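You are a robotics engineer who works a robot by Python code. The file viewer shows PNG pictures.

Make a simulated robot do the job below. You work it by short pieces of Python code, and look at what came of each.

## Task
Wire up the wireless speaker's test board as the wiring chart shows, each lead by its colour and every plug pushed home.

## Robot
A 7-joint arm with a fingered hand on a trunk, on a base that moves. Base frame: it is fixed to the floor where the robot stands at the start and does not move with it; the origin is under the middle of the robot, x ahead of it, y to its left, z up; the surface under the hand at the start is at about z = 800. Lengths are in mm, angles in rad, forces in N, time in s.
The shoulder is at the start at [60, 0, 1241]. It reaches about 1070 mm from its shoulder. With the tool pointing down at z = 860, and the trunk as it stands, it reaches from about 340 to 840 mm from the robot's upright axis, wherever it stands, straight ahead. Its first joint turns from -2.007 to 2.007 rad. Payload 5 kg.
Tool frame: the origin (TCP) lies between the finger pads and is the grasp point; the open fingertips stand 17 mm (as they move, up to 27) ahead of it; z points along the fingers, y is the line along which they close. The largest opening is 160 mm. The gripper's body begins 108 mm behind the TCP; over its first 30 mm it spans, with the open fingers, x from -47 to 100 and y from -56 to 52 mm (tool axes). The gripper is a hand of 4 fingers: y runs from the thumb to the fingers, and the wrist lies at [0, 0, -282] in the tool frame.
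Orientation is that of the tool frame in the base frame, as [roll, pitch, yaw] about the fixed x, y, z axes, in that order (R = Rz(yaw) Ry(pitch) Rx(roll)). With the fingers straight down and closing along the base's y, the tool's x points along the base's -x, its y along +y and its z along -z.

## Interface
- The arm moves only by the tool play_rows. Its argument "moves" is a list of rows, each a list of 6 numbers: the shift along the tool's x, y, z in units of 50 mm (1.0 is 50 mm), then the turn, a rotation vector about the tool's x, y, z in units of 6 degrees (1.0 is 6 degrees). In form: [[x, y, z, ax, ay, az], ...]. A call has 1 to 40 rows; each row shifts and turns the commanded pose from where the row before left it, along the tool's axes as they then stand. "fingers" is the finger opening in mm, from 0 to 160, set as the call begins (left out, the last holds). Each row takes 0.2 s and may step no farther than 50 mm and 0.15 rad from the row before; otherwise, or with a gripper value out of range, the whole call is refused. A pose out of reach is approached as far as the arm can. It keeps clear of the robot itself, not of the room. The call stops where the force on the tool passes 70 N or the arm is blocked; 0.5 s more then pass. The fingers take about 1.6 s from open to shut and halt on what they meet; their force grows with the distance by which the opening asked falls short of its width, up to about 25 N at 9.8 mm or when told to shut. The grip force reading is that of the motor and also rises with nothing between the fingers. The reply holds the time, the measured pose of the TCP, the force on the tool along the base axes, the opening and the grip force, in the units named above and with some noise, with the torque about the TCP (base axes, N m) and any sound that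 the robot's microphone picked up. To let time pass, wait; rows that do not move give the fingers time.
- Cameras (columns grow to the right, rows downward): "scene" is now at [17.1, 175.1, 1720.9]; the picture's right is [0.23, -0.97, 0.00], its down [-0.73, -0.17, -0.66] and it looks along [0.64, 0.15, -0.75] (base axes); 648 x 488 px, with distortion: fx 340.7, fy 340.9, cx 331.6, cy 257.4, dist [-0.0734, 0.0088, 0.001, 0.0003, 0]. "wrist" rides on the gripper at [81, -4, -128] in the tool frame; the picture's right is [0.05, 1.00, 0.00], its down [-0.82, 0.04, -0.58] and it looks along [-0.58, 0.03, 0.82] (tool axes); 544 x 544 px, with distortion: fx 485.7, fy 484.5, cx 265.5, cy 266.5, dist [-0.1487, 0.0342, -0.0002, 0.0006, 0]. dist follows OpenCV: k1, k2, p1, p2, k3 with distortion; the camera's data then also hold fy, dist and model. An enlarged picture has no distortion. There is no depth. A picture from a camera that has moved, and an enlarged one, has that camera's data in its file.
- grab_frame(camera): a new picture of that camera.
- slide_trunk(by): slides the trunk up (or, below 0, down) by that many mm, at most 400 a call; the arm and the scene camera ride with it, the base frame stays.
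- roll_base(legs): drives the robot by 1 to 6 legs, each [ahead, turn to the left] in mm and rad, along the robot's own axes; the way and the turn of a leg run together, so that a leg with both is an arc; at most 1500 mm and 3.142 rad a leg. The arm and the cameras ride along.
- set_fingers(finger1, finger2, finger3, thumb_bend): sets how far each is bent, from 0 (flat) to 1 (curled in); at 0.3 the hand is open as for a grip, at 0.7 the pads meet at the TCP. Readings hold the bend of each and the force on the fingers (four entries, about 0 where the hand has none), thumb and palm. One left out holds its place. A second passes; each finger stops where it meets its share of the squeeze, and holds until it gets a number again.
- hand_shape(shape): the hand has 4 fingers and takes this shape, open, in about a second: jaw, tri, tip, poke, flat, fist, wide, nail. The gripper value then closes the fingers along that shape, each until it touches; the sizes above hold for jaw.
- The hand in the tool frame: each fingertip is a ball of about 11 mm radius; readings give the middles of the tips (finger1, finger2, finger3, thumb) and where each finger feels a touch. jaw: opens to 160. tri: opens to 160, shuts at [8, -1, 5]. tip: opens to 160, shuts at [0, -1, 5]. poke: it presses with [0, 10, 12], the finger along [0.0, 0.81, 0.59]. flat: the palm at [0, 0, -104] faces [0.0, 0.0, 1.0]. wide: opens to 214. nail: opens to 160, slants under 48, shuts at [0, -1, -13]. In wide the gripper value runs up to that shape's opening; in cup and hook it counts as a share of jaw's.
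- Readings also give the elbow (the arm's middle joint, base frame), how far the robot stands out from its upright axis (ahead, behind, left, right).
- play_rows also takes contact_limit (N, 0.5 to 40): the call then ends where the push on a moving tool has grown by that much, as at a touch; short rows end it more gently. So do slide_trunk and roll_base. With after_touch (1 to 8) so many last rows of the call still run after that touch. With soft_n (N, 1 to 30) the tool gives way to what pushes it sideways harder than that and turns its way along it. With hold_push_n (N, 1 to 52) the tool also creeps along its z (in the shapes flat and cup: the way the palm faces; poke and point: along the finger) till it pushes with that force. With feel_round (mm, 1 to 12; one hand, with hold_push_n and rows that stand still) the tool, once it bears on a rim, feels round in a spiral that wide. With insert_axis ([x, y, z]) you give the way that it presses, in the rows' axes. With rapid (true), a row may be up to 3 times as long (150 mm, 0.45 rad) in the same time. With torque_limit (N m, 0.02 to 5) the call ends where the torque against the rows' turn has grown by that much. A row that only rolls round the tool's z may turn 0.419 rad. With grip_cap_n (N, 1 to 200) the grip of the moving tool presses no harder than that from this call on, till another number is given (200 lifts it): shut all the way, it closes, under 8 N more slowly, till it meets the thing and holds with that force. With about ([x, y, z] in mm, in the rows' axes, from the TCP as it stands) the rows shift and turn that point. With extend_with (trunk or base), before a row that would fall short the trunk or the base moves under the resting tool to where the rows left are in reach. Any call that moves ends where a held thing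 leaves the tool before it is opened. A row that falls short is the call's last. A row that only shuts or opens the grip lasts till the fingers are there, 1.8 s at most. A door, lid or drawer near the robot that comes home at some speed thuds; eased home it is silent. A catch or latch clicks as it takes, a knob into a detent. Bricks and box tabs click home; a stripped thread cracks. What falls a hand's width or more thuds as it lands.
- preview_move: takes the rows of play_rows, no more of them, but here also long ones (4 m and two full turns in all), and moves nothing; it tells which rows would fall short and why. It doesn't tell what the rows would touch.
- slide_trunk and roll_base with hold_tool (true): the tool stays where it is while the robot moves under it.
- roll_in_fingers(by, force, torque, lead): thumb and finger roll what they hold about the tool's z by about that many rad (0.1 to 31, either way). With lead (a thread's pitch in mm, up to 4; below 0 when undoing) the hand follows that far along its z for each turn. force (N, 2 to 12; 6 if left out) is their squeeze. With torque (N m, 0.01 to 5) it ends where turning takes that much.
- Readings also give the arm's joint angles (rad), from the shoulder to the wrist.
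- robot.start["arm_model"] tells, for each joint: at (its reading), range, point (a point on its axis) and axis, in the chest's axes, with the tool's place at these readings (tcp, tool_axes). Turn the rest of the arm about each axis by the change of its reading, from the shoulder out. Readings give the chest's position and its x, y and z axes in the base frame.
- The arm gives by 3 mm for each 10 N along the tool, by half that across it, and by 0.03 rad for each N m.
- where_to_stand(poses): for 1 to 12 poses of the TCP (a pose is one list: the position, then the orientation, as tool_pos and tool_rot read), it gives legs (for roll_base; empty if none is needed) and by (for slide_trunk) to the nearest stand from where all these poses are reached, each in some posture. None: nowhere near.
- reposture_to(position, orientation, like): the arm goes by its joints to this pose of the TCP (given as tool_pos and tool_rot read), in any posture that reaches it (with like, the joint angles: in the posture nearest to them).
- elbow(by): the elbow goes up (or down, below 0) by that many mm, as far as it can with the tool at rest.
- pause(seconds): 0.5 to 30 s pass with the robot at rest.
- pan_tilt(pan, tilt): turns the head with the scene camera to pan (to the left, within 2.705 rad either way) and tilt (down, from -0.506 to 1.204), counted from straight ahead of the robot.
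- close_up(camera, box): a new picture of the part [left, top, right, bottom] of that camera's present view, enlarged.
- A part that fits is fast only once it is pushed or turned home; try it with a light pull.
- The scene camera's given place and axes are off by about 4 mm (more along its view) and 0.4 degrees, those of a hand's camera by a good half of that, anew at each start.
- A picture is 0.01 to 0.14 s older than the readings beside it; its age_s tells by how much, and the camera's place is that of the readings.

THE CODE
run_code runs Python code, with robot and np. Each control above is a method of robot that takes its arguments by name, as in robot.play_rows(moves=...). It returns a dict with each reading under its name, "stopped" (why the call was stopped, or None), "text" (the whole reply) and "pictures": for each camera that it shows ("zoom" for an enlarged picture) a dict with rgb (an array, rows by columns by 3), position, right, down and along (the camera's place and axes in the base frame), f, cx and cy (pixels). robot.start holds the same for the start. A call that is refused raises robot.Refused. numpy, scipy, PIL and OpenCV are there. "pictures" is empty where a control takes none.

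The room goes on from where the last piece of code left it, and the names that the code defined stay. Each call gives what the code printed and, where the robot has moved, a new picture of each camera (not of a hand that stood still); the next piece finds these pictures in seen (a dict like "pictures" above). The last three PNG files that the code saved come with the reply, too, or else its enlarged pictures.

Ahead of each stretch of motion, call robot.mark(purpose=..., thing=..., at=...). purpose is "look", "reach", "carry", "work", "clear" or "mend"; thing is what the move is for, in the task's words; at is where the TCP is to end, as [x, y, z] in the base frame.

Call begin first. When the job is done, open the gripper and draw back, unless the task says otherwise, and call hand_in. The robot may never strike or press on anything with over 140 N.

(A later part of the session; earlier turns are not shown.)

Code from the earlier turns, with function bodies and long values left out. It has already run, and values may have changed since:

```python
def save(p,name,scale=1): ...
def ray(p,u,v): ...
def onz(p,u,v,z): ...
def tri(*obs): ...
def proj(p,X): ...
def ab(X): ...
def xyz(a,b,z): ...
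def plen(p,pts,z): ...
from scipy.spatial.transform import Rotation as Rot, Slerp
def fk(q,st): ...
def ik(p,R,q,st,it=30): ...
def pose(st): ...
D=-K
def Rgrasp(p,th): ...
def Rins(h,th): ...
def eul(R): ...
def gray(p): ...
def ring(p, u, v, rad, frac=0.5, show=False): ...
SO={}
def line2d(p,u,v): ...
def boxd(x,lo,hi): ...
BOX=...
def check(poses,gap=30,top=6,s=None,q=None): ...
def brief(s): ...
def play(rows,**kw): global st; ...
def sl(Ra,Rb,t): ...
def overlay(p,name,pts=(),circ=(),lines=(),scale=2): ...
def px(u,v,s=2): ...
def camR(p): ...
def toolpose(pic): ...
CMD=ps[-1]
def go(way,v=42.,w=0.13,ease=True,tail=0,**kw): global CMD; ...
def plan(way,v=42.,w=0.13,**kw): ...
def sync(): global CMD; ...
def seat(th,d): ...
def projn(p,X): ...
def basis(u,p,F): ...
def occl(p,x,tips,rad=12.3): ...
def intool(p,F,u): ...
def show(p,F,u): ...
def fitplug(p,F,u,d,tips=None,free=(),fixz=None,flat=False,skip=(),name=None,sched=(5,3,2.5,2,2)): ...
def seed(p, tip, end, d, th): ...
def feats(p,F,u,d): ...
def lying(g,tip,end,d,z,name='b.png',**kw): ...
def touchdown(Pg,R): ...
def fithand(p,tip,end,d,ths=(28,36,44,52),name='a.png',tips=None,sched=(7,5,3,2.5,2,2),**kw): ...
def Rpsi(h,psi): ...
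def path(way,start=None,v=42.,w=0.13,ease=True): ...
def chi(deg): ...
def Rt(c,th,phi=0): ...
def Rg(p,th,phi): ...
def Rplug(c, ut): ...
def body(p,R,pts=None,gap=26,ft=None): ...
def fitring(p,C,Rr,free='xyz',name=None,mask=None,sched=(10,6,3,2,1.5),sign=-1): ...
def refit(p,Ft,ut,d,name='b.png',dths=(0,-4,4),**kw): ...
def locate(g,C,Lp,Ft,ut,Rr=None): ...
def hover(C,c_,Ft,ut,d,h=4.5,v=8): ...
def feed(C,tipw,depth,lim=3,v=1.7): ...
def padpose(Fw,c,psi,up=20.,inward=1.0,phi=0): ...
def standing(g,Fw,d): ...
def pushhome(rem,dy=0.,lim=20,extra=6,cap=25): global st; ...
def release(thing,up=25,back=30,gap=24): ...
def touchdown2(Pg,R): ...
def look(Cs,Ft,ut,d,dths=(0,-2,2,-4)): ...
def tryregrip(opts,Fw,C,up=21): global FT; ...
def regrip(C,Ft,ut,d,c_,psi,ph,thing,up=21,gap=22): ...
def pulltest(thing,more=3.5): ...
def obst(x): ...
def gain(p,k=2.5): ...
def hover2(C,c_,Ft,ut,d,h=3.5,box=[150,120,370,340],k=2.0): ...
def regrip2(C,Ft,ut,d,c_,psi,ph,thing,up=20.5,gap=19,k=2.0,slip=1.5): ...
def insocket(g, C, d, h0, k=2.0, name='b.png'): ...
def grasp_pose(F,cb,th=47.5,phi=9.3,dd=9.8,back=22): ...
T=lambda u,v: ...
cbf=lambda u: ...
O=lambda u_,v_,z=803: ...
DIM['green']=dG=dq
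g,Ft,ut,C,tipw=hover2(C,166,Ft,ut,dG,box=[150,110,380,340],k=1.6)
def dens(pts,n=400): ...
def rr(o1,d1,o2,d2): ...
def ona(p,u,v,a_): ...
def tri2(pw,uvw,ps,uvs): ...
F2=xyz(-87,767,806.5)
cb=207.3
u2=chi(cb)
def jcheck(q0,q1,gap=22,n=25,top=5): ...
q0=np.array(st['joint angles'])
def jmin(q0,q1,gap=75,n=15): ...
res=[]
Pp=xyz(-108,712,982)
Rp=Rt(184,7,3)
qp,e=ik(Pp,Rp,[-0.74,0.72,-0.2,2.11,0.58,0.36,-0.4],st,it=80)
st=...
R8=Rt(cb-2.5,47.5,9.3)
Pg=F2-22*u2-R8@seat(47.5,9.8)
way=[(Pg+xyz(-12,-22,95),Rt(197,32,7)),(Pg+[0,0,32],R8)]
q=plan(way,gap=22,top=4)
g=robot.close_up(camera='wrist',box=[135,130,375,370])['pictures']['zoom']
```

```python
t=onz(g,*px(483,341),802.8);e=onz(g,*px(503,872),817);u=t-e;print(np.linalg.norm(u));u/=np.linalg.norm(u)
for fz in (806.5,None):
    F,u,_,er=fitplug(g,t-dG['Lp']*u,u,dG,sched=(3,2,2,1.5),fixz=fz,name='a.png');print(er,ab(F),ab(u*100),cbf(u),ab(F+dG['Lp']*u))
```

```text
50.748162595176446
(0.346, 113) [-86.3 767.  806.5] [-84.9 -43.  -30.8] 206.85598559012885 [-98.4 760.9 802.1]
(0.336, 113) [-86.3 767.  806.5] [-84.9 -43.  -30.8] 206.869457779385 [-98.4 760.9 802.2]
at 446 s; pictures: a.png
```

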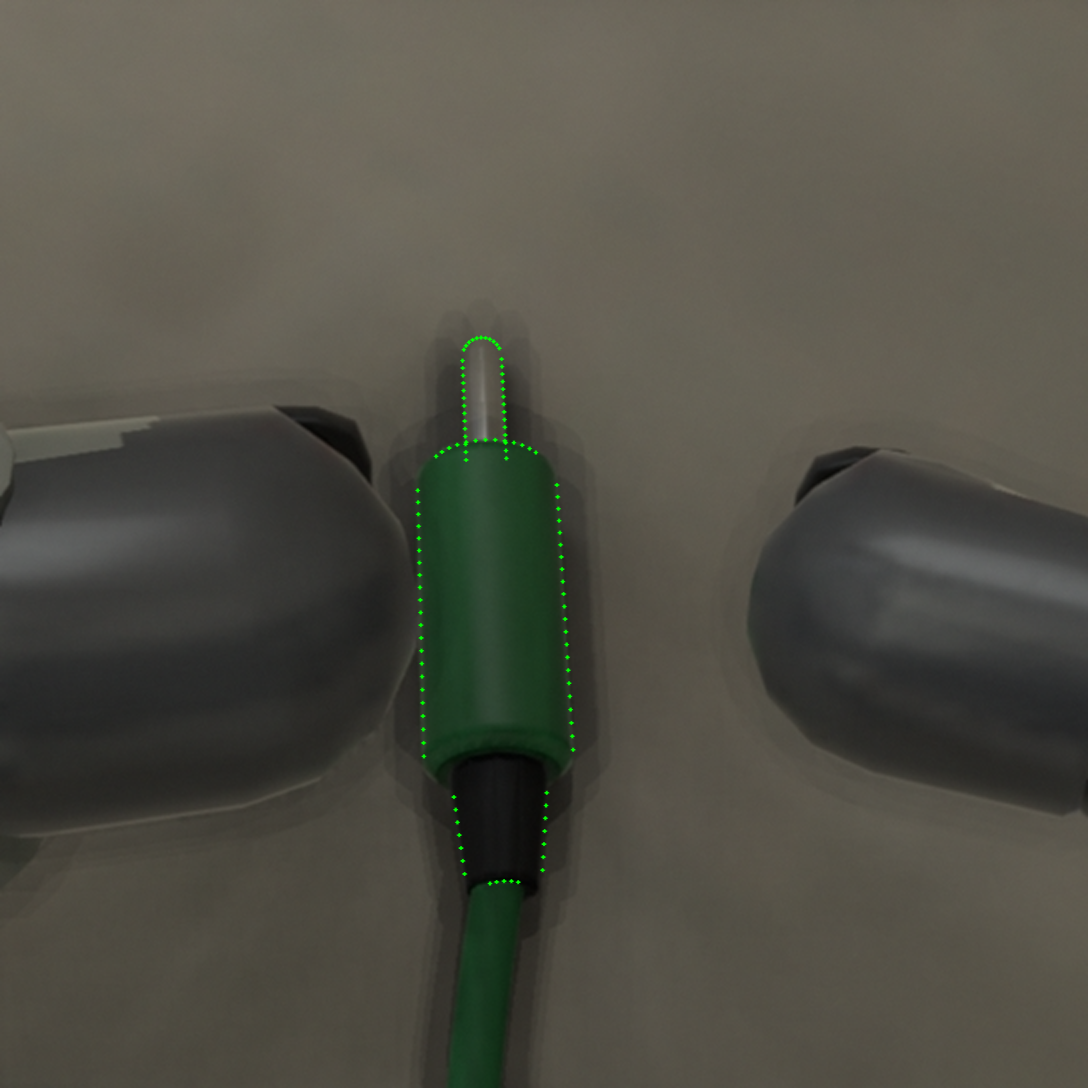

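```python
cb=cbf(u);u2=chi(cb);F2=F-1.9*u2;F2[2]=806.5
R8=Rt(cb-2.5,47.5,9.3);Pg=F2-21.5*u2-R8@seat(47.5,9.8)
sync();go([(Pg+[0,0,15],R8)],v=9,fingers=9,tail=1)
g=robot.close_up(camera='wrist',box=[135,130,375,370])['pictures']['zoom']
Fq,uq,_,er=fitplug(g,F,u,dG,sched=(5,3,2,2,1.5),tips=st['fingertips'],name='a.png');pc,Rc=toolpose(g)
print(er,ab(Fq),ab(uq*100));G=Fq-23*uq;M=pc+Rc@((np.array(st['fingertips'][1])+st['fingertips'][3])/2);print('grasp pt from pads (lateral, up)',(G-M)@np.cross(D,u2),(G-M)[2],ab(Pg),ab(pc))
```

```text
t 447.9 stop None abz [-75.5 774.  822.3] F [-0.1, -0.5, -1.3] M [0.04, -0.02, -0.02] gap 9.6 grip 0.2 ff [0.1, 0.0, 0.1, 0.1, 0.1, 0.0]
  tips [[30.1, 125.0, -14.0], [0.1, 15.5, -12.7], [-30.4, 124.2, -14.0], [-0.3, -18.1, -13.4]] q [0.155, 1.436, 0.312, 1.459, 0.382, 0.908, -1.482] elbow [ 202.7  670.5 1363.3]
  >> joints allow a turn about the tool's z of: [5.061, -2.269]
(0.519, 98) [-87.4 766.9 805.2] [-86.6 -44.9 -21.9]
grasp pt from pads (lateral, up) 2.7272810385082336 -19.113687813167758 [-75.2 774.5 807.2] [-76.1 773.4 820.9]
at 448 s; pictures: scene, wrist, a.png
```

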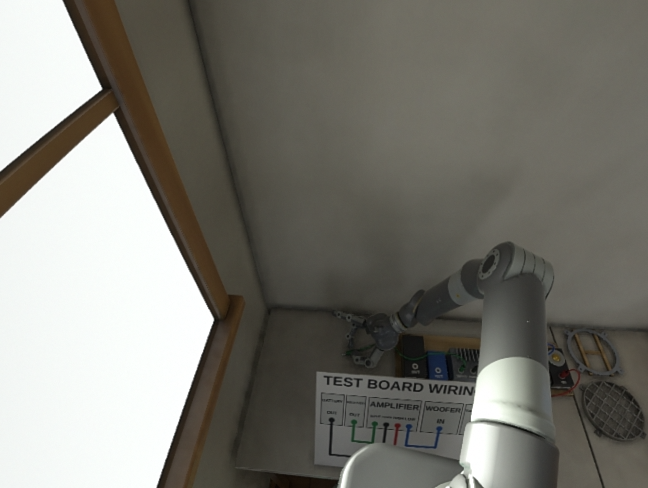

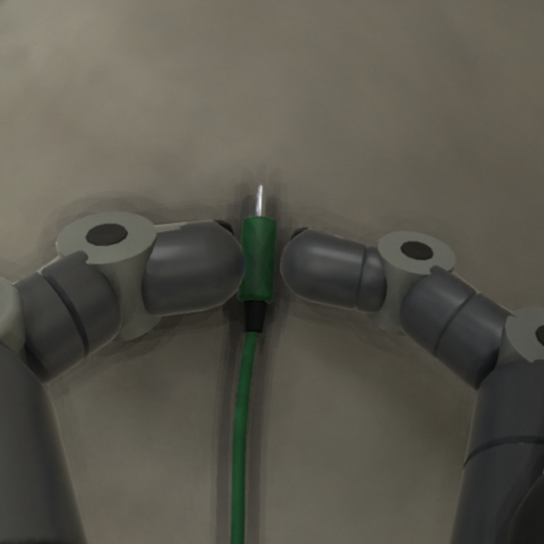

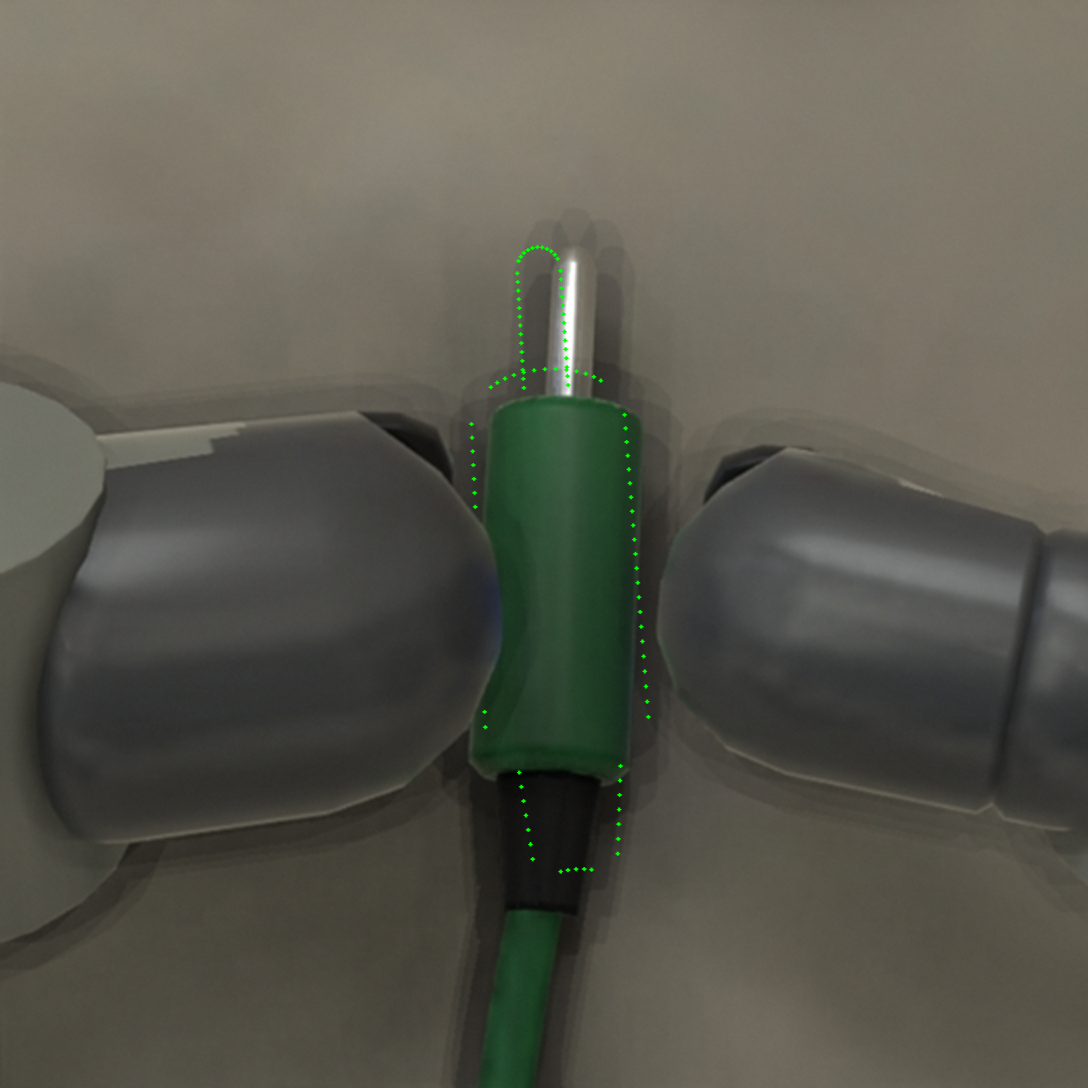

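```python
F,u=lying(g,(576,247),(540,909),dG,806.5,sched=(3,2,2,1.5),tips=st['fingertips']);print(cbf(u))
Fq,uq,_,er=fitplug(g,F,u,dG,sched=(3,2,2,1.5),tips=st['fingertips'],fixz=806.5);print(er,ab(Fq),ab(uq*100))
```

```text
len 52.4/53.1 (0.412, 98) [-86.5 768.8 806.5] yaw 147.1
203.27326383957512
(0.416, 100) [-86.5 768.9 806.5] [-92. -39.  -3.]
at 448 s; pictures: b.png
```

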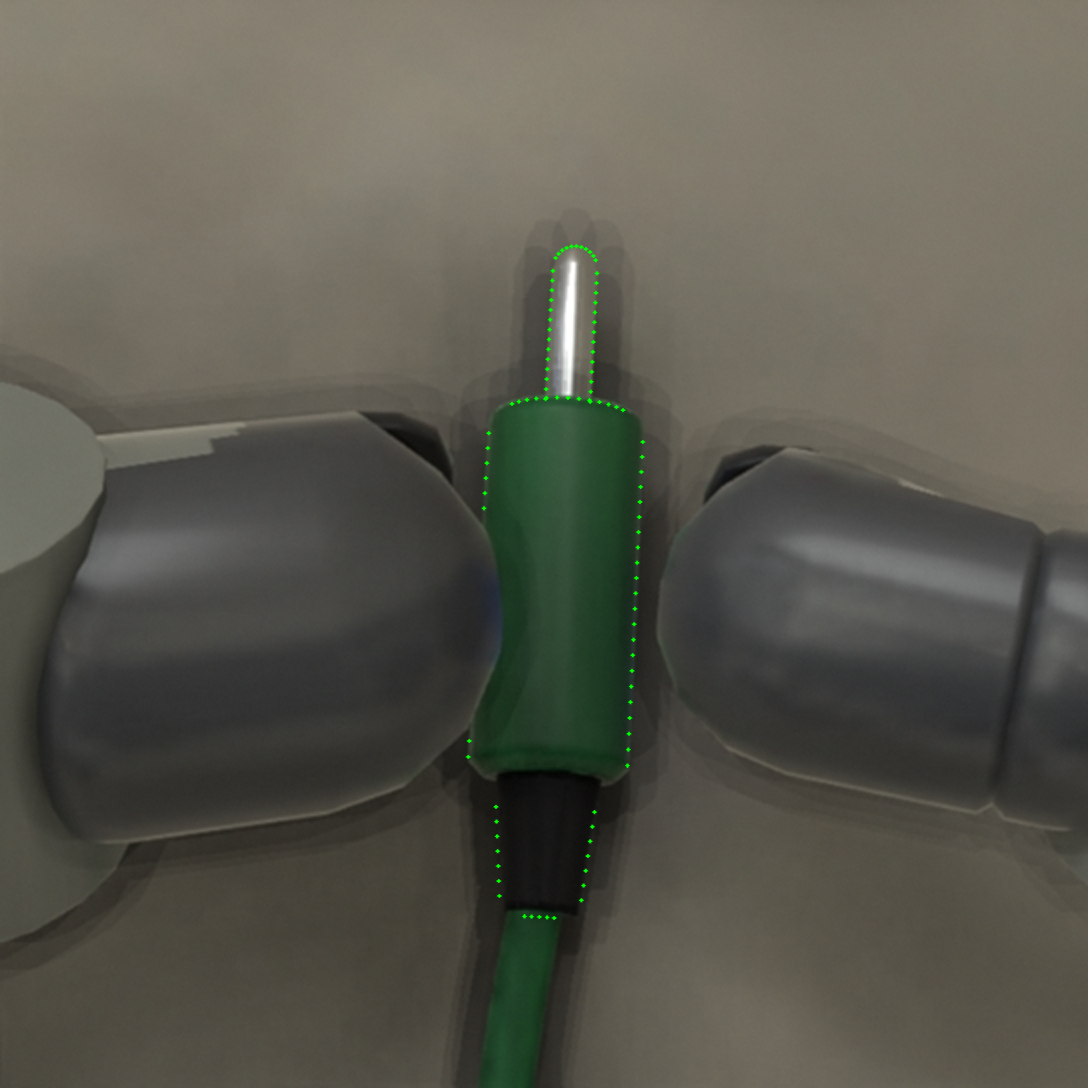

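```python
cb=cbf(u);R8=Rt(cb-1.5,47.5,9.3);Pg=F-22*u-R8@seat(47.5,9.8)
sync();go([(Pg+[0,0,4],R8)],v=8,fingers=17)
go([(Pg+[0,0,-7],R8)],v=1.7,ease=False,contact_limit=3);print(ab(sync()[0]),ab(Pg))
g0=robot.close_up(camera='wrist',box=[135,130,375,370])['pictures']['zoom']
Fq,uq,_,er=fitplug(g0,F,u,dG,sched=(8,5,3,2,1.5),tips=st['fingertips'],fixz=806.5,flat=True,name='a.png');print(er,ab(Fq),cbf(uq))
if st['stopped'] and abs(CMD[0][2]-Pg[2])<2.5 and np.linalg.norm(Fq-F)<2.5:
    play([[0]*6],fingers=0,grip_cap_n=6)
g=robot.close_up(camera='wrist',box=[135,130,375,370])['pictures']['zoom'];save(g,'b.png',2)
```

```text
t 448.6 stop None abz [-75.5 776.3 813.2] F [-0.4, 0.0, 0.3] M [-0.01, -0.05, 0.03] gap 16.1 grip 0.1 ff [0.0, 0.0, 0.0, 0.0, 0.0, 0.0]
  tips [[30.4, 125.0, -15.3], [0.4, 18.9, -11.6], [-30.0, 124.7, -15.2], [0.3, -20.6, -14.1]] q [0.168, 1.457, 0.319, 1.457, 0.412, 0.874, -1.477] elbow [ 202.3  670.7 1352.4]
  >> joints allow a turn about the tool's z of: [5.061, -2.443]
t 450.1 stop stopped in row 5: the force on the tool changed by as much as was asked; the commanded pose now lies on the row's line, as far along as the tool got abz [-75.4 775.1 808.1] F [0.8, 0.7, 0.9] M [-0.06, 0.0, 0.04] gap 16.4 grip 0.0 ff [0.0, 0.0, 0.0, 0.0, 1.0, 0.0]
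  tips [[30.4, 125.0, -15.3], [0.4, 18.9, -11.6], [-30.0, 124.7, -15.2], [0.3, -20.6, -14.1]] q [0.168, 1.468, 0.319, 1.449, 0.412, 0.873, -1.478] elbow [ 206.8  670.  1353. ]
  >> touch: [-, -, -, [-7.7, -22.2, -2.7]]
  >> joints allow a turn about the tool's z of: [5.061, -2.269]
  >> stopped in row 5: the force on the tool changed by as much as was asked; the commanded pose now lies on the row's line, as far along as the tool got
[-76.2 775.1 807.1] [-76.2 774.9 807.2]
(0.378, 115) [-87.3 769.3 806.5] 203.4082397839355
t 451.6 stop None abz [-75.5 775.8 808.4] F [0.8, 1.0, 1.5] M [0.16, -0.17, -0.04] gap 3.4 grip 6.2 ff [0.1, 4.8, 2.0, 0.0, 4.9, 0.0]
  tips [[30.2, 111.3, -4.4], [0.3, 11.9, -10.9], [-29.9, 114.9, -6.2], [-0.1, -16.6, -13.9]] q [0.169, 1.468, 0.321, 1.45, 0.414, 0.869, -1.482] elbow [ 208.9  666.9 1351.2]
  >> mean force: [0.14, -0.23, 0.7]
  >> touch: [-, [-4.6, 3.3, -2.2], [-37.6, 113.6, -1.1], [-2.7, -7.8, -2.6]]
  >> joints allow a turn about the tool's z of: [5.061, -2.269]
at 452 s; pictures: scene, wrist, a.png, b.png
```

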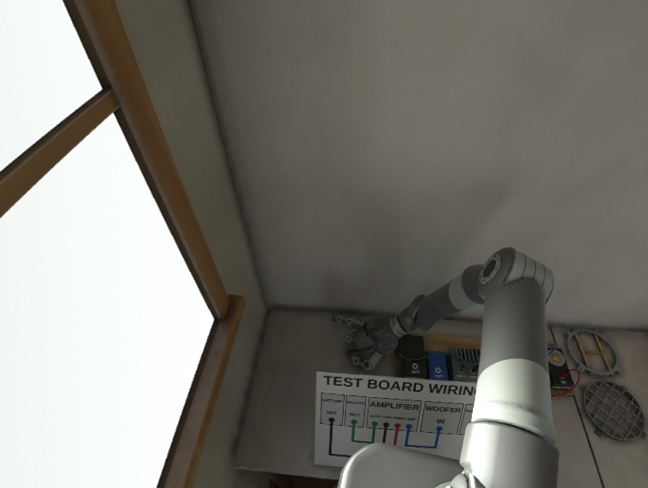

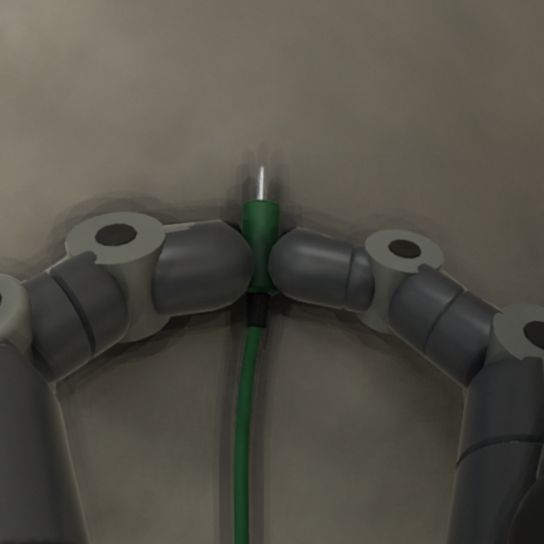

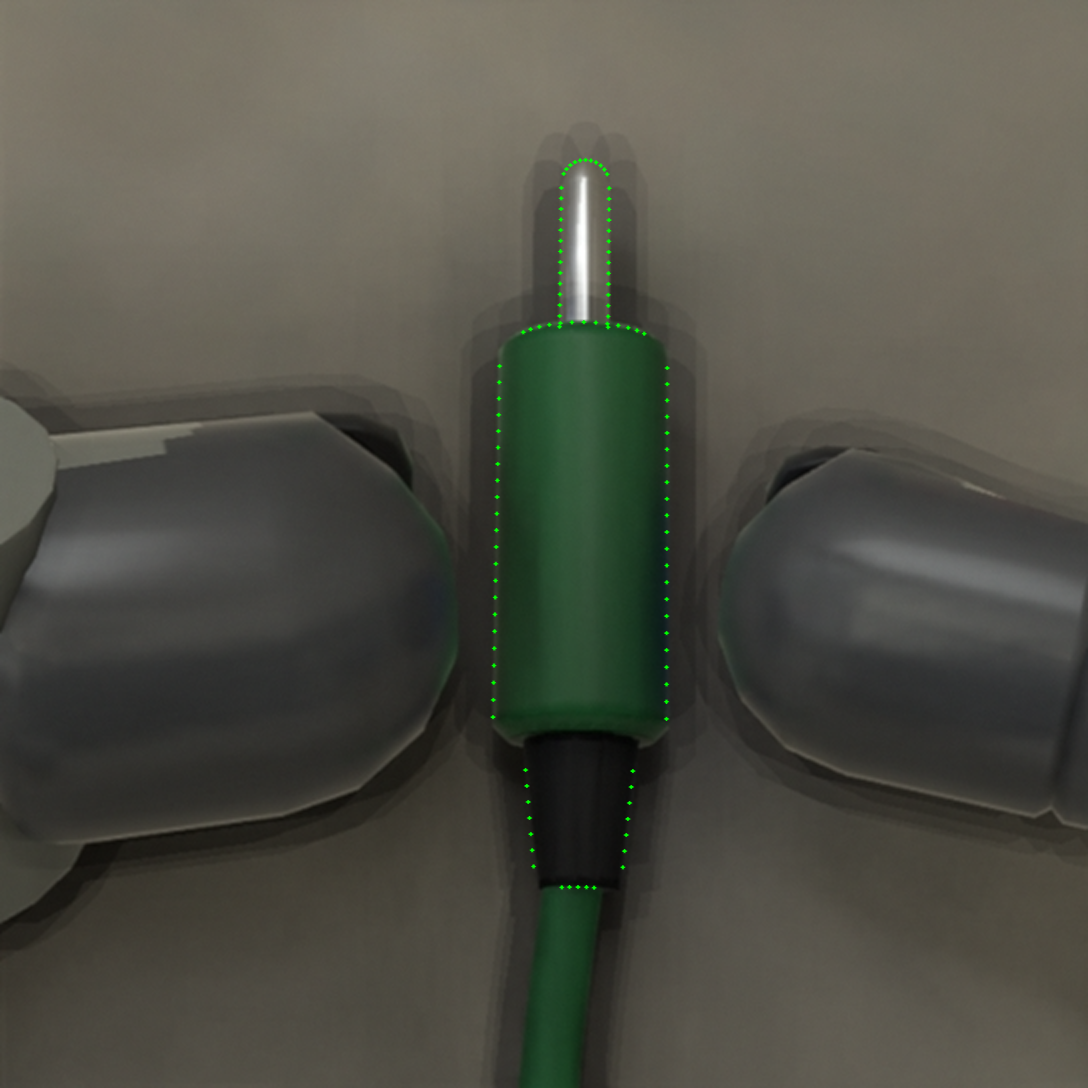

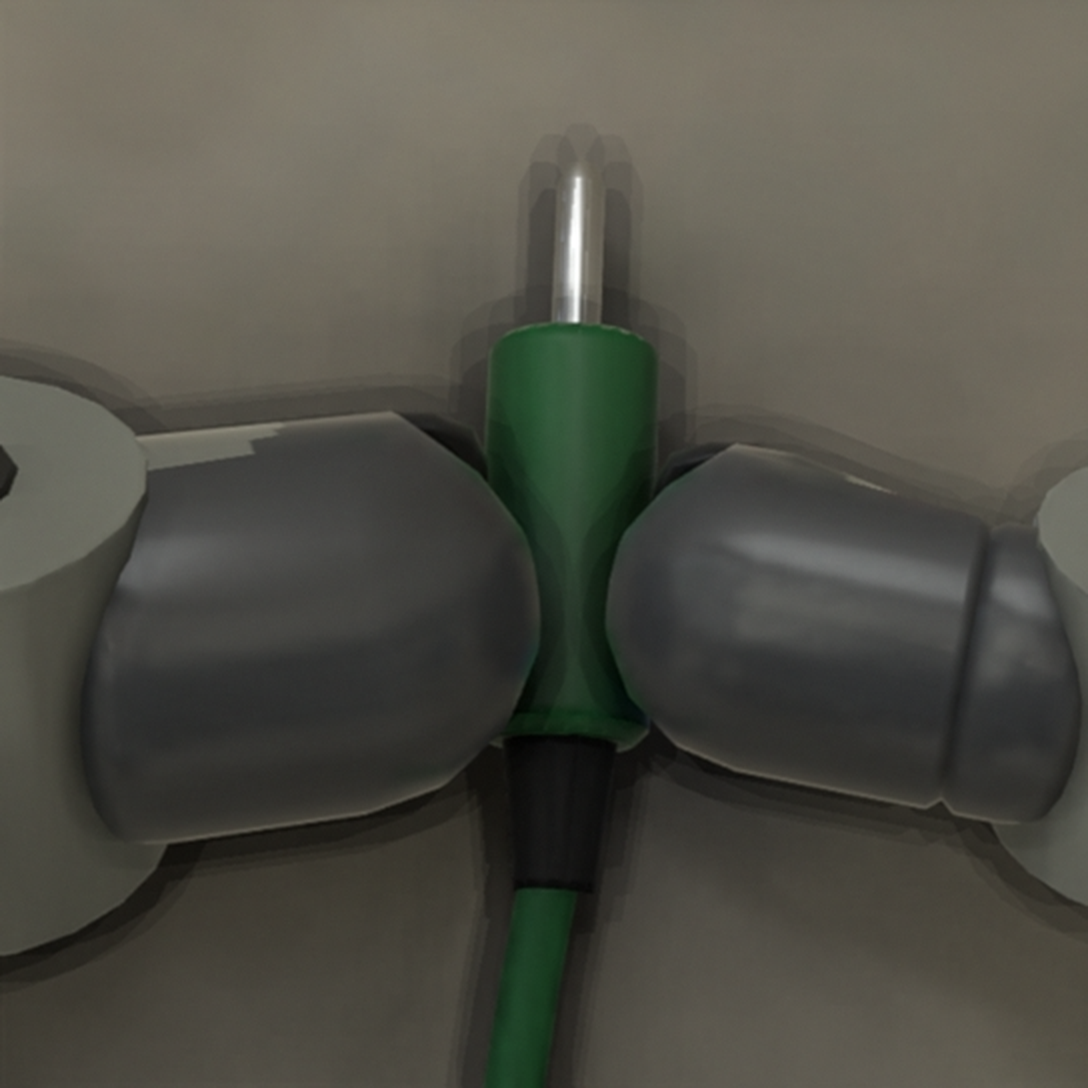

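```python
sync();P0=CMD[0].copy()
way=[(P0+xyz(1,0,14),R8),(P0+xyz(22,4,62),Rt(198,38,7))]
plan(way,gap=4,top=4)
robot.mark(purpose='carry',thing='green lead, second plug to RECEIVER OUT',at=(SO['RECEIVER']+[0,0,25]).tolist())
go(way,v=15,w=0.1,fingers=0,grip_cap_n=16)
g=robot.close_up(camera='wrist',box=[135,130,375,370])['pictures']['zoom']
Ft,ut=refit(g,Ft,ut,dG,dths=(0,3,6))
z=robot.close_up(camera='scene',box=[340,290,490,400])['pictures']['zoom'];save(gain(z,1.6),'a.png',1.5)
```

```text
4 rows; ikerr 0.0 q [0.14, 1.22, 0.29, 1.7, 0.53, 0.68, -1.34] elbow [ 193.9  659.2 1448.2]
   [((13.9, 0), ('thm', 'table')), ((15.6, 3), ('f3n', 'back')), ((17.2, 0), ('th', 'table')), ((17.7, 0), ('f3', 'table'))]
t 453.3 stop None abz [-53.7 778.5 869.3] F [-0.4, -0.4, 0.1] M [0.03, 0.0, 0.02] gap 1.8 grip 7.4 ff [0.1, 7.9, 0.0, 0.0, 8.0, 0.1]
  tips [[30.1, 94.1, 4.2], [-0.2, 11.1, -10.8], [-29.7, 94.3, 4.5], [-0.3, -14.4, -13.3]] q [0.147, 1.21, 0.295, 1.709, 0.529, 0.663, -1.323] elbow [ 192.8  659.9 1449.9]
  >> touch: [-, [-4.6, 4.0, -1.7], -, [-3.2, -6.5, -2.1]]
  >> joints allow a turn about the tool's z of: [4.887, -2.793]
0 (0.329, 84)  tool F [8.18, -1.95, 9.74] theta 47.1 yaw 0.2 | world [-65.2 773.2 866. ] u [-94.7 -27.9 -16. ]
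3 (0.323, 84)  tool F [8.18, -1.95, 9.76] theta 47.1 yaw 0.2 | world [-65.2 773.2 866. ] u [-94.7 -27.9 -16. ]
6 (0.521, 84)  tool F [8.2, -1.97, 8.54] theta 53.6 yaw 0.3 | world [-64.5 773.3 866.9] u [-92.8 -25.7 -27.1]
at 453 s; pictures: scene, wrist, b.png, a.png
```

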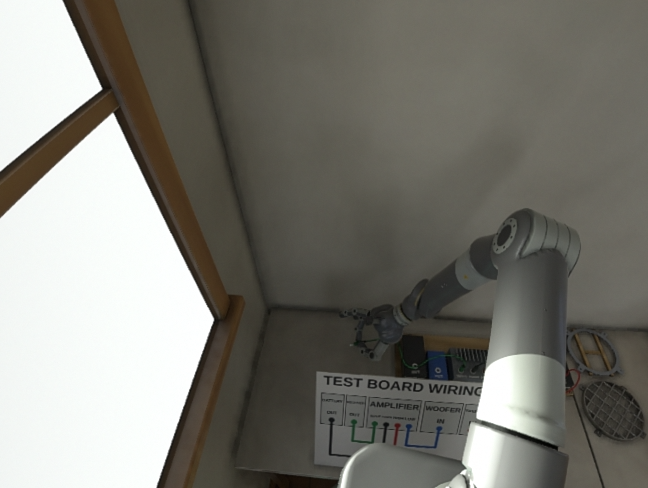

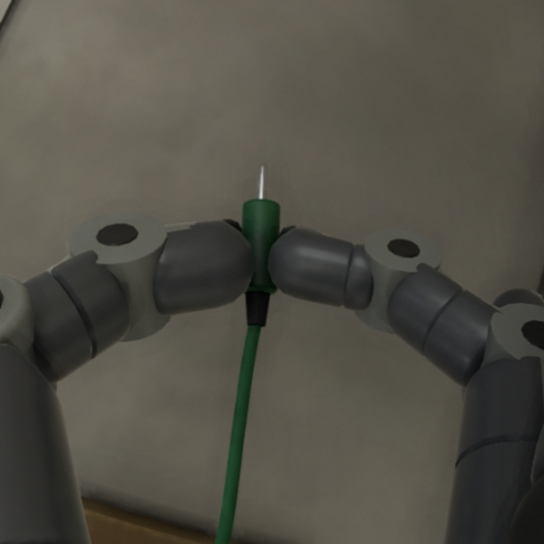

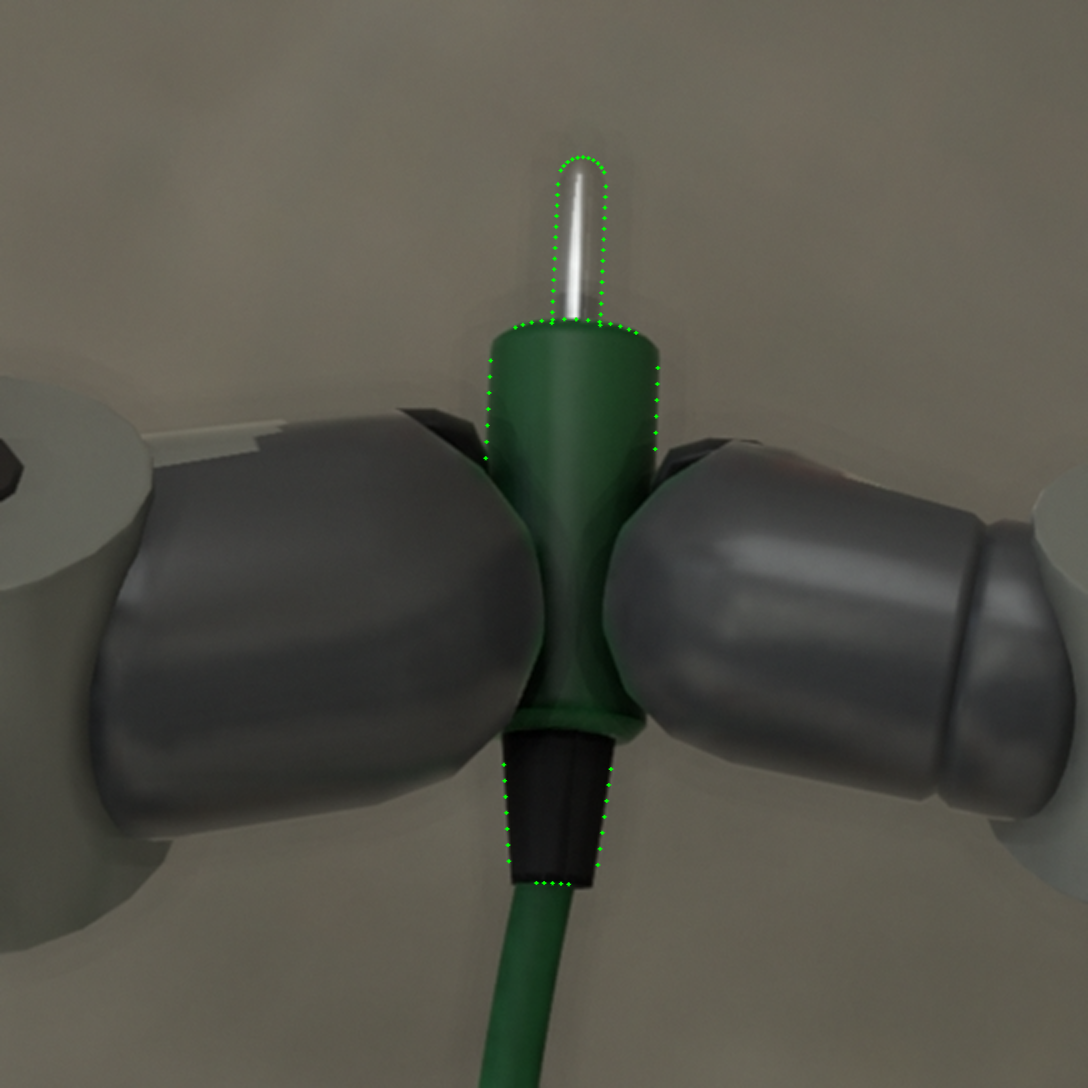

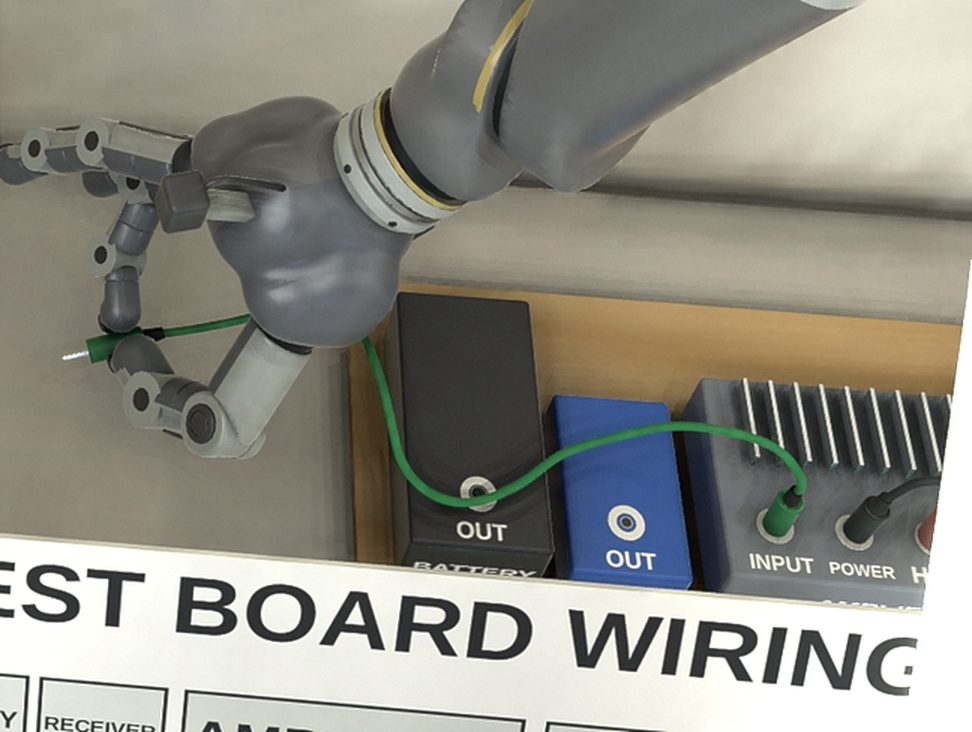

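```python
FT=(95,4)
way=[(xyz(-5,778,975),Rt(188,14,3)),(xyz(115,772,1050),Rt(170,-24,0))]
q=plan(way,gap=4,top=4)
play([[0]*6],fingers=0,grip_cap_n=17)
```

```text
11 rows; ikerr 0.0 q [-0.96, 0.86, -0.78, 1.93, 0.06, 0.82, -0.06] elbow [-108.8  528.4 1580.2]
   [((45.9, 0), ('f3', 'back')), ((54.9, 9), ('f1', 'back')), ((64.1, 0), ('f3', 'table')), ((76.7, 0), ('f2k', 'back'))]
t 453.6 stop None abz [-54.  778.7 869.1] F [-1.0, -0.5, 0.3] M [0.02, -0.01, 0.0] gap 1.5 grip 7.4 ff [0.0, 7.3, 0.0, 0.0, 7.3, 0.1]
  tips [[30.1, 94.1, 4.2], [-0.2, 11.1, -10.8], [-29.7, 94.3, 4.5], [-0.2, -15.9, -12.9]] q [0.147, 1.211, 0.295, 1.707, 0.527, 0.665, -1.323] elbow [ 192.8  659.9 1449.9]
  >> mean force: [-0.14, -0.11, -0.18]
  >> touch: [-, [-3.1, 3.8, -1.5], -, [-2.9, -6.5, -1.7]]
  >> joints allow a turn about the tool's z of: [4.887, -2.793]
at 454 s; pictures: scene, wrist
```

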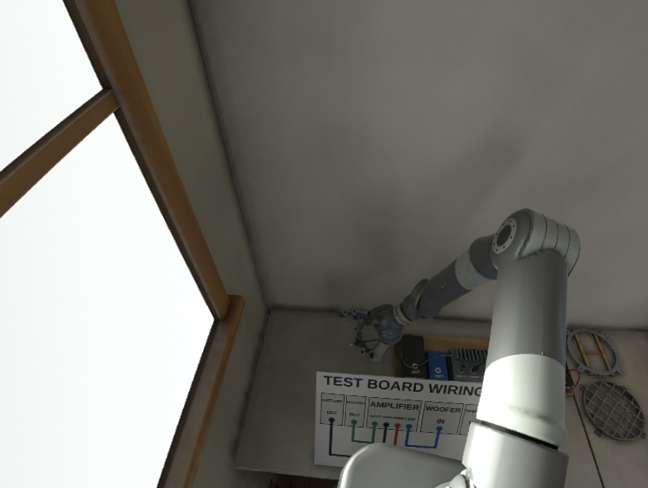

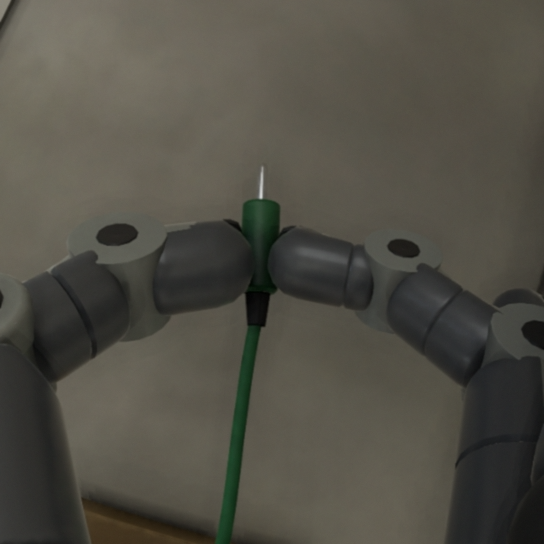

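```python
go(way,v=28,w=0.1)
g=robot.close_up(camera='wrist',box=[135,130,375,370])['pictures']['zoom']
Ft,ut=refit(g,Ft,ut,dG,dths=(0,-4,4))
z=robot.close_up(camera='scene',box=[350,270,520,400])['pictures']['zoom'];save(gain(z,1.6),'a.png',1.5)
```

```text
t 456.9 stop None abz [ 114.   771.  1049.2] F [0.0, 1.0, -0.1] M [0.01, -0.01, 0.02] gap 1.2 grip 7.6 ff [0.0, 9.6, 0.0, 0.1, 9.6, 0.1]
  tips [[30.1, 94.1, 4.2], [-0.2, 11.1, -10.8], [-29.6, 95.5, 5.5], [-0.4, -15.8, -13.3]] q [-0.965, 0.859, -0.782, 1.939, 0.056, 0.822, -0.059] elbow [-109.7  529.5 1579.6]
  >> touch: [-, [-4.6, 3.9, -1.0], -, [-2.6, -7.5, -2.5]]
  >> joints allow a turn about the tool's z of: [4.014, -3.665]
0 (0.42, 85)  tool F [8.36, -2.0, 9.8] theta 45.7 yaw 0.6 | world [ 110.3  768.6 1037.1] u [-33.8   7.1 -93.9]
-4 (0.419, 85)  tool F [8.36, -2.0, 9.81] theta 45.7 yaw 0.6 | world [ 110.3  768.6 1037.1] u [-33.8   7.1 -93.9]
4 (0.422, 85)  tool F [8.35, -2.0, 9.81] theta 45.8 yaw 0.6 | world [ 110.3  768.6 1037.1] u [-33.8   7.1 -93.9]
at 457 s; pictures: scene, wrist, b.png, a.png
```

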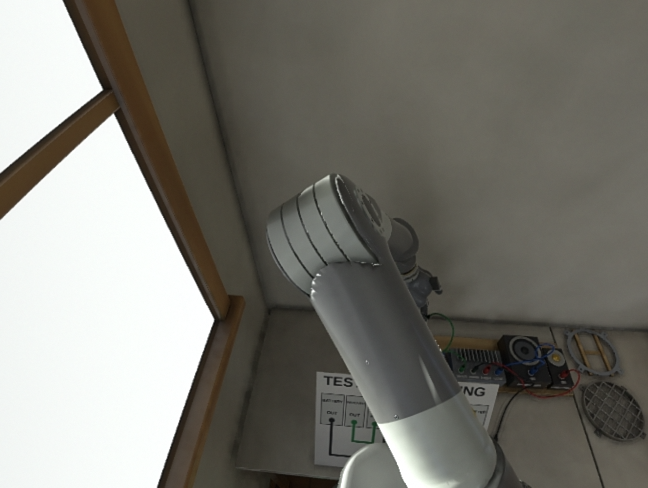

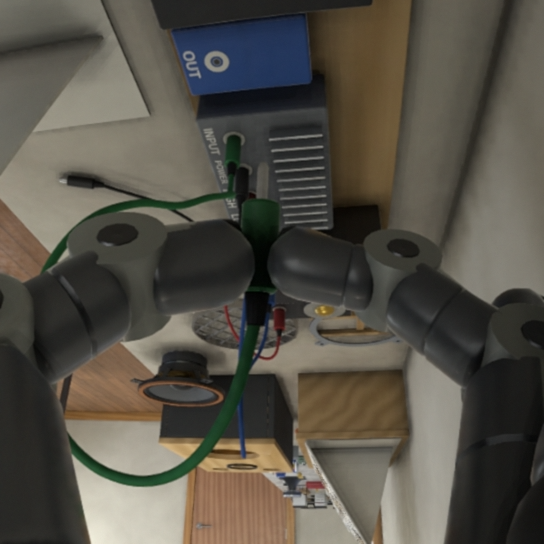

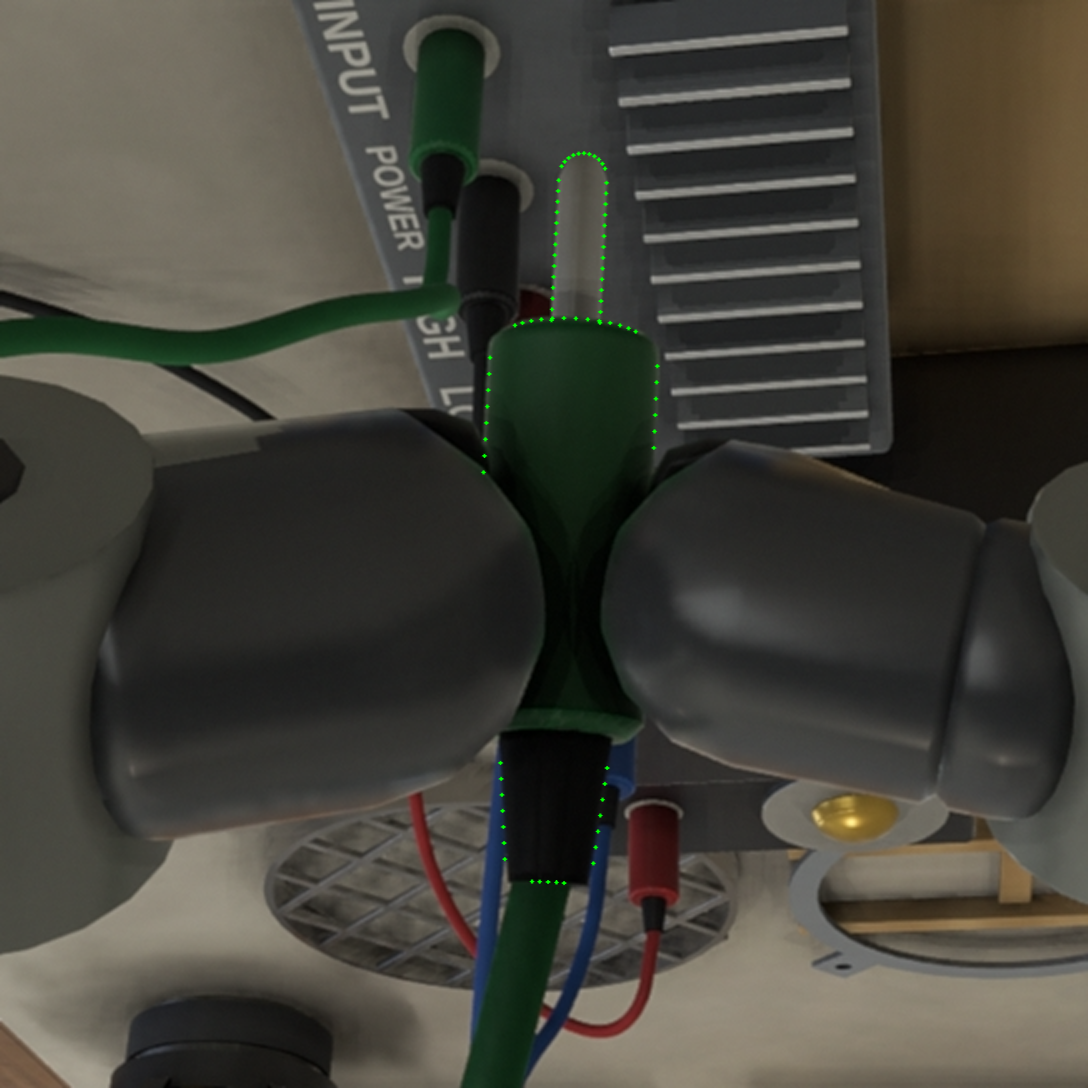

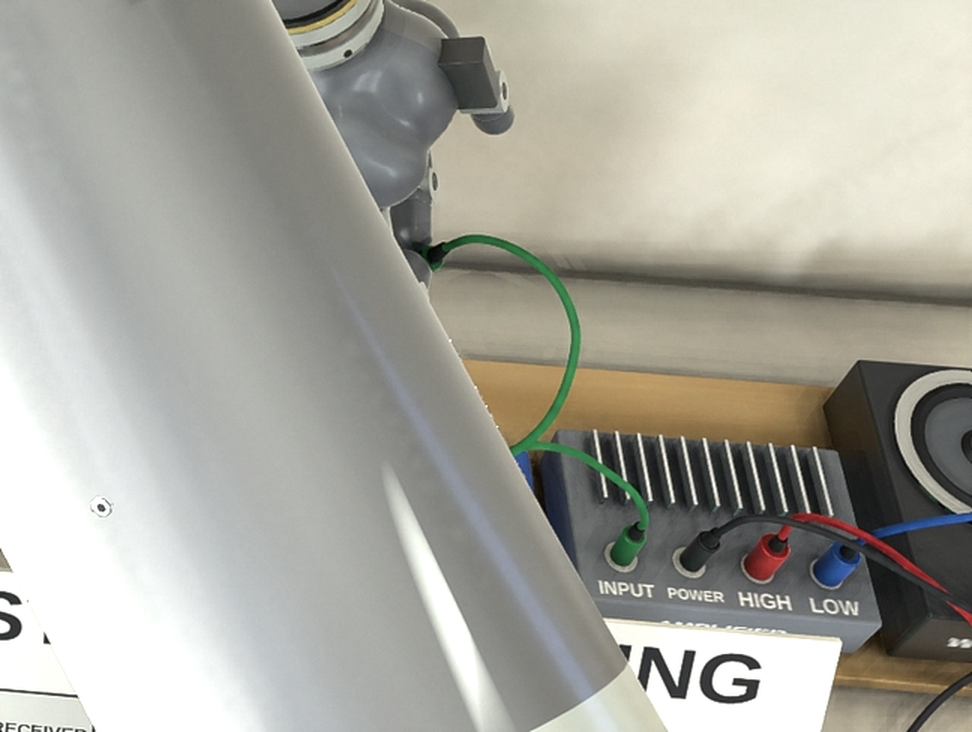

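```python
BOX['amp']=((234,695,800),(390,794,853));BOX['fins']=((250,750,800),(376,790,866));BOX['rec']=((163,697,800),(221,783,842.5))
SO['RECEIVER']=xyz(192,719.5,841.8)
for c_ in (160,166,172):
    RT=Rplug(c_,ut);Ph=SO['RECEIVER']-RT@Ft+[0,0,dG['Lp']+22];print(c_,ab(Ph),'cam',ab(Ph+RT@[81,-4,-128]))
    way=[(Ph+xyz(-14,16,80),sl(CMD[1],RT,0.75)),(Ph,RT)]
    q=plan(way,gap=4,top=4);check([(Ph-[0,0,22+dG['Lp']+1.5],RT)],q=q,gap=4,top=9)
```

```text
160 [191.9 721.8 890.9] cam [ 52.2 768.8 926.1]
6 rows; ikerr 0.0 q [-0.95, 1.41, -0.75, 1.73, 0.1, 0.85, 0.22] elbow [-161.4  582.1 1382.3]
   [((27.1, 5), ('f1', 'amp')), ((30.6, 5), ('f1', 'rec')), ((31.8, 5), ('f1', 'bat')), ((33.0, 5), ('f3', 'fins'))]
1 rows; ikerr 0.0 q [-0.93, 1.49, -0.72, 1.66, 0.12, 0.84, 0.26] elbow [-156.9  587.9 1351.2]
   [((1.4, 0), ('f1', 'board')), ((2.9, 0), ('f3', 'fins')), ((4.8, 0), ('f1', 'bat')), ((4.9, 0), ('thm', 'bat')), ((8.1, 0), ('f2', 'rec')), ((8.4, 0), ('f3', 'amp')), ((9.8, 0), ('th', 'rec')), ((11.7, 0), ('thm', 'rec')), ((14.2, 0), ('th', 'bat'))]
166 [191.7 721.8 890.9] cam [ 47.8 753.9 926.1]
6 rows; ikerr 0.0001 q [-0.99, 1.4, -0.74, 1.79, 0.1, 0.75, 0.22] elbow [-172.5  571.2 1385.7]
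   [((24.9, 5), ('f1', 'bat')), ((31.4, 5), ('f1', 'rec')), ((35.6, 5), ('f1', 'amp')), ((35.8, 5), ('thm', 'bat'))]
1 rows; ikerr 0.0 q [-0.97, 1.48, -0.71, 1.72, 0.13, 0.73, 0.25] elbow [-168.7  577.1 1354.1]
   [((-1.3, 0), ('f1', 'bat')), ((1.4, 0), ('f1', 'board')), ((8.1, 0), ('f2', 'rec')), ((8.6, 0), ('thm', 'bat')), ((9.8, 0), ('th', 'rec')), ((11.1, 0), ('f3', 'fins')), ((11.4, 0), ('f3', 'amp')), ((12.4, 0), ('thm', 'rec')), ((15.0, 0), ('th', 'bat'))]
172 [191.4 721.7 890.9] cam [ 45.  738.6 926.1]
6 rows; ikerr 0.0001 q [-1.03, 1.4, -0.74, 1.85, 0.11, 0.63, 0.21] elbow [-182.8  560.3 1388.3]
   [((16.4, 5), ('f1', 'bat')), ((31.3, 5), ('f1', 'rec')), ((37.6, 5), ('thm', 'bat')), ((38.4, 5), ('th', 'bat'))]
1 rows; ikerr 0.0 q [-1.01, 1.48, -0.71, 1.78, 0.13, 0.62, 0.24] elbow [-179.6  566.3 1356.2]
   [((-3.2, 0), ('f1', 'bat')), ((1.4, 0), ('f1', 'board')), ((8.1, 0), ('f2', 'rec')), ((9.8, 0), ('th', 'rec')), ((12.4, 0), ('thm', 'bat')), ((13.2, 0), ('thm', 'rec')), ((14.9, 0), ('f3', 'amp')), ((16.1, 0), ('f2m', 'bat')), ((16.1, 0), ('th', 'bat'))]
at 457 s; pictures: none, as the robot has not moved
```

```python
FT=None
for c_ in (158,161,164,167):
    RT=Rplug(c_,ut);Ph=SO['RECEIVER']-RT@Ft+[0,0,dG['Lp']+22];print(c_)
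    check([(Ph-[0,0,22+dG['Lp']+1.5],RT)],q=q,gap=4,top=9)
```

```text
158
1 rows; ikerr 0.0 q [-0.92, 1.5, -0.72, 1.64, 0.12, 0.88, 0.25] elbow [-153.7  590.7 1349.1]
   [((3.7, 0), ('thm', 'bat')), ((8.1, 0), ('f2', 'rec')), ((8.3, 0), ('f1', 'bat')), ((9.8, 0), ('th', 'rec')), ((11.4, 0), ('thm', 'rec')), ((13.9, 0), ('th', 'bat')), ((14.0, 0), ('f1', 'board')), ((16.2, 0), ('f2m', 'rec')), ((17.7, 0), ('f1n', 'board'))]
161
1 rows; ikerr 0.0001 q [-0.94, 1.49, -0.72, 1.67, 0.13, 0.83, 0.25] elbow [-159.6  585.5 1351. ]
   [((5.5, 0), ('thm', 'bat')), ((5.8, 0), ('f1', 'bat')), ((8.1, 0), ('f2', 'rec')), ((9.8, 0), ('th', 'rec')), ((11.8, 0), ('thm', 'rec')), ((14.0, 0), ('f1', 'board')), ((14.3, 0), ('th', 'bat')), ((16.2, 0), ('f2m', 'rec')), ((17.9, 0), ('f1n', 'board'))]
164
1 rows; ikerr 0.0 q [-0.96, 1.49, -0.72, 1.7, 0.13, 0.77, 0.25] elbow [-165.3  580.3 1352.7]
   [((4.9, 0), ('f1', 'bat')), ((7.4, 0), ('thm', 'bat')), ((8.1, 0), ('f2', 'rec')), ((9.8, 0), ('th', 'rec')), ((12.2, 0), ('thm', 'rec')), ((14.0, 0), ('f1', 'board')), ((14.7, 0), ('th', 'bat')), ((16.2, 0), ('f2m', 'rec')), ((17.9, 0), ('f1n', 'board'))]
167
1 rows; ikerr 0.0 q [-0.98, 1.48, -0.71, 1.73, 0.13, 0.72, 0.24] elbow [-170.9  575.1 1354.2]
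   [((1.0, 0), ('f1', 'bat')), ((8.1, 0), ('f2', 'rec')), ((9.2, 0), ('thm', 'bat')), ((9.8, 0), ('th', 'rec')), ((12.6, 0), ('thm', 'rec')), ((14.0, 0), ('f1', 'board')), ((15.2, 0), ('th', 'bat')), ((16.2, 0), ('f2m', 'rec')), ((17.9, 0), ('f1n', 'board'))]
at 457 s; pictures: none, as the robot has not moved
```

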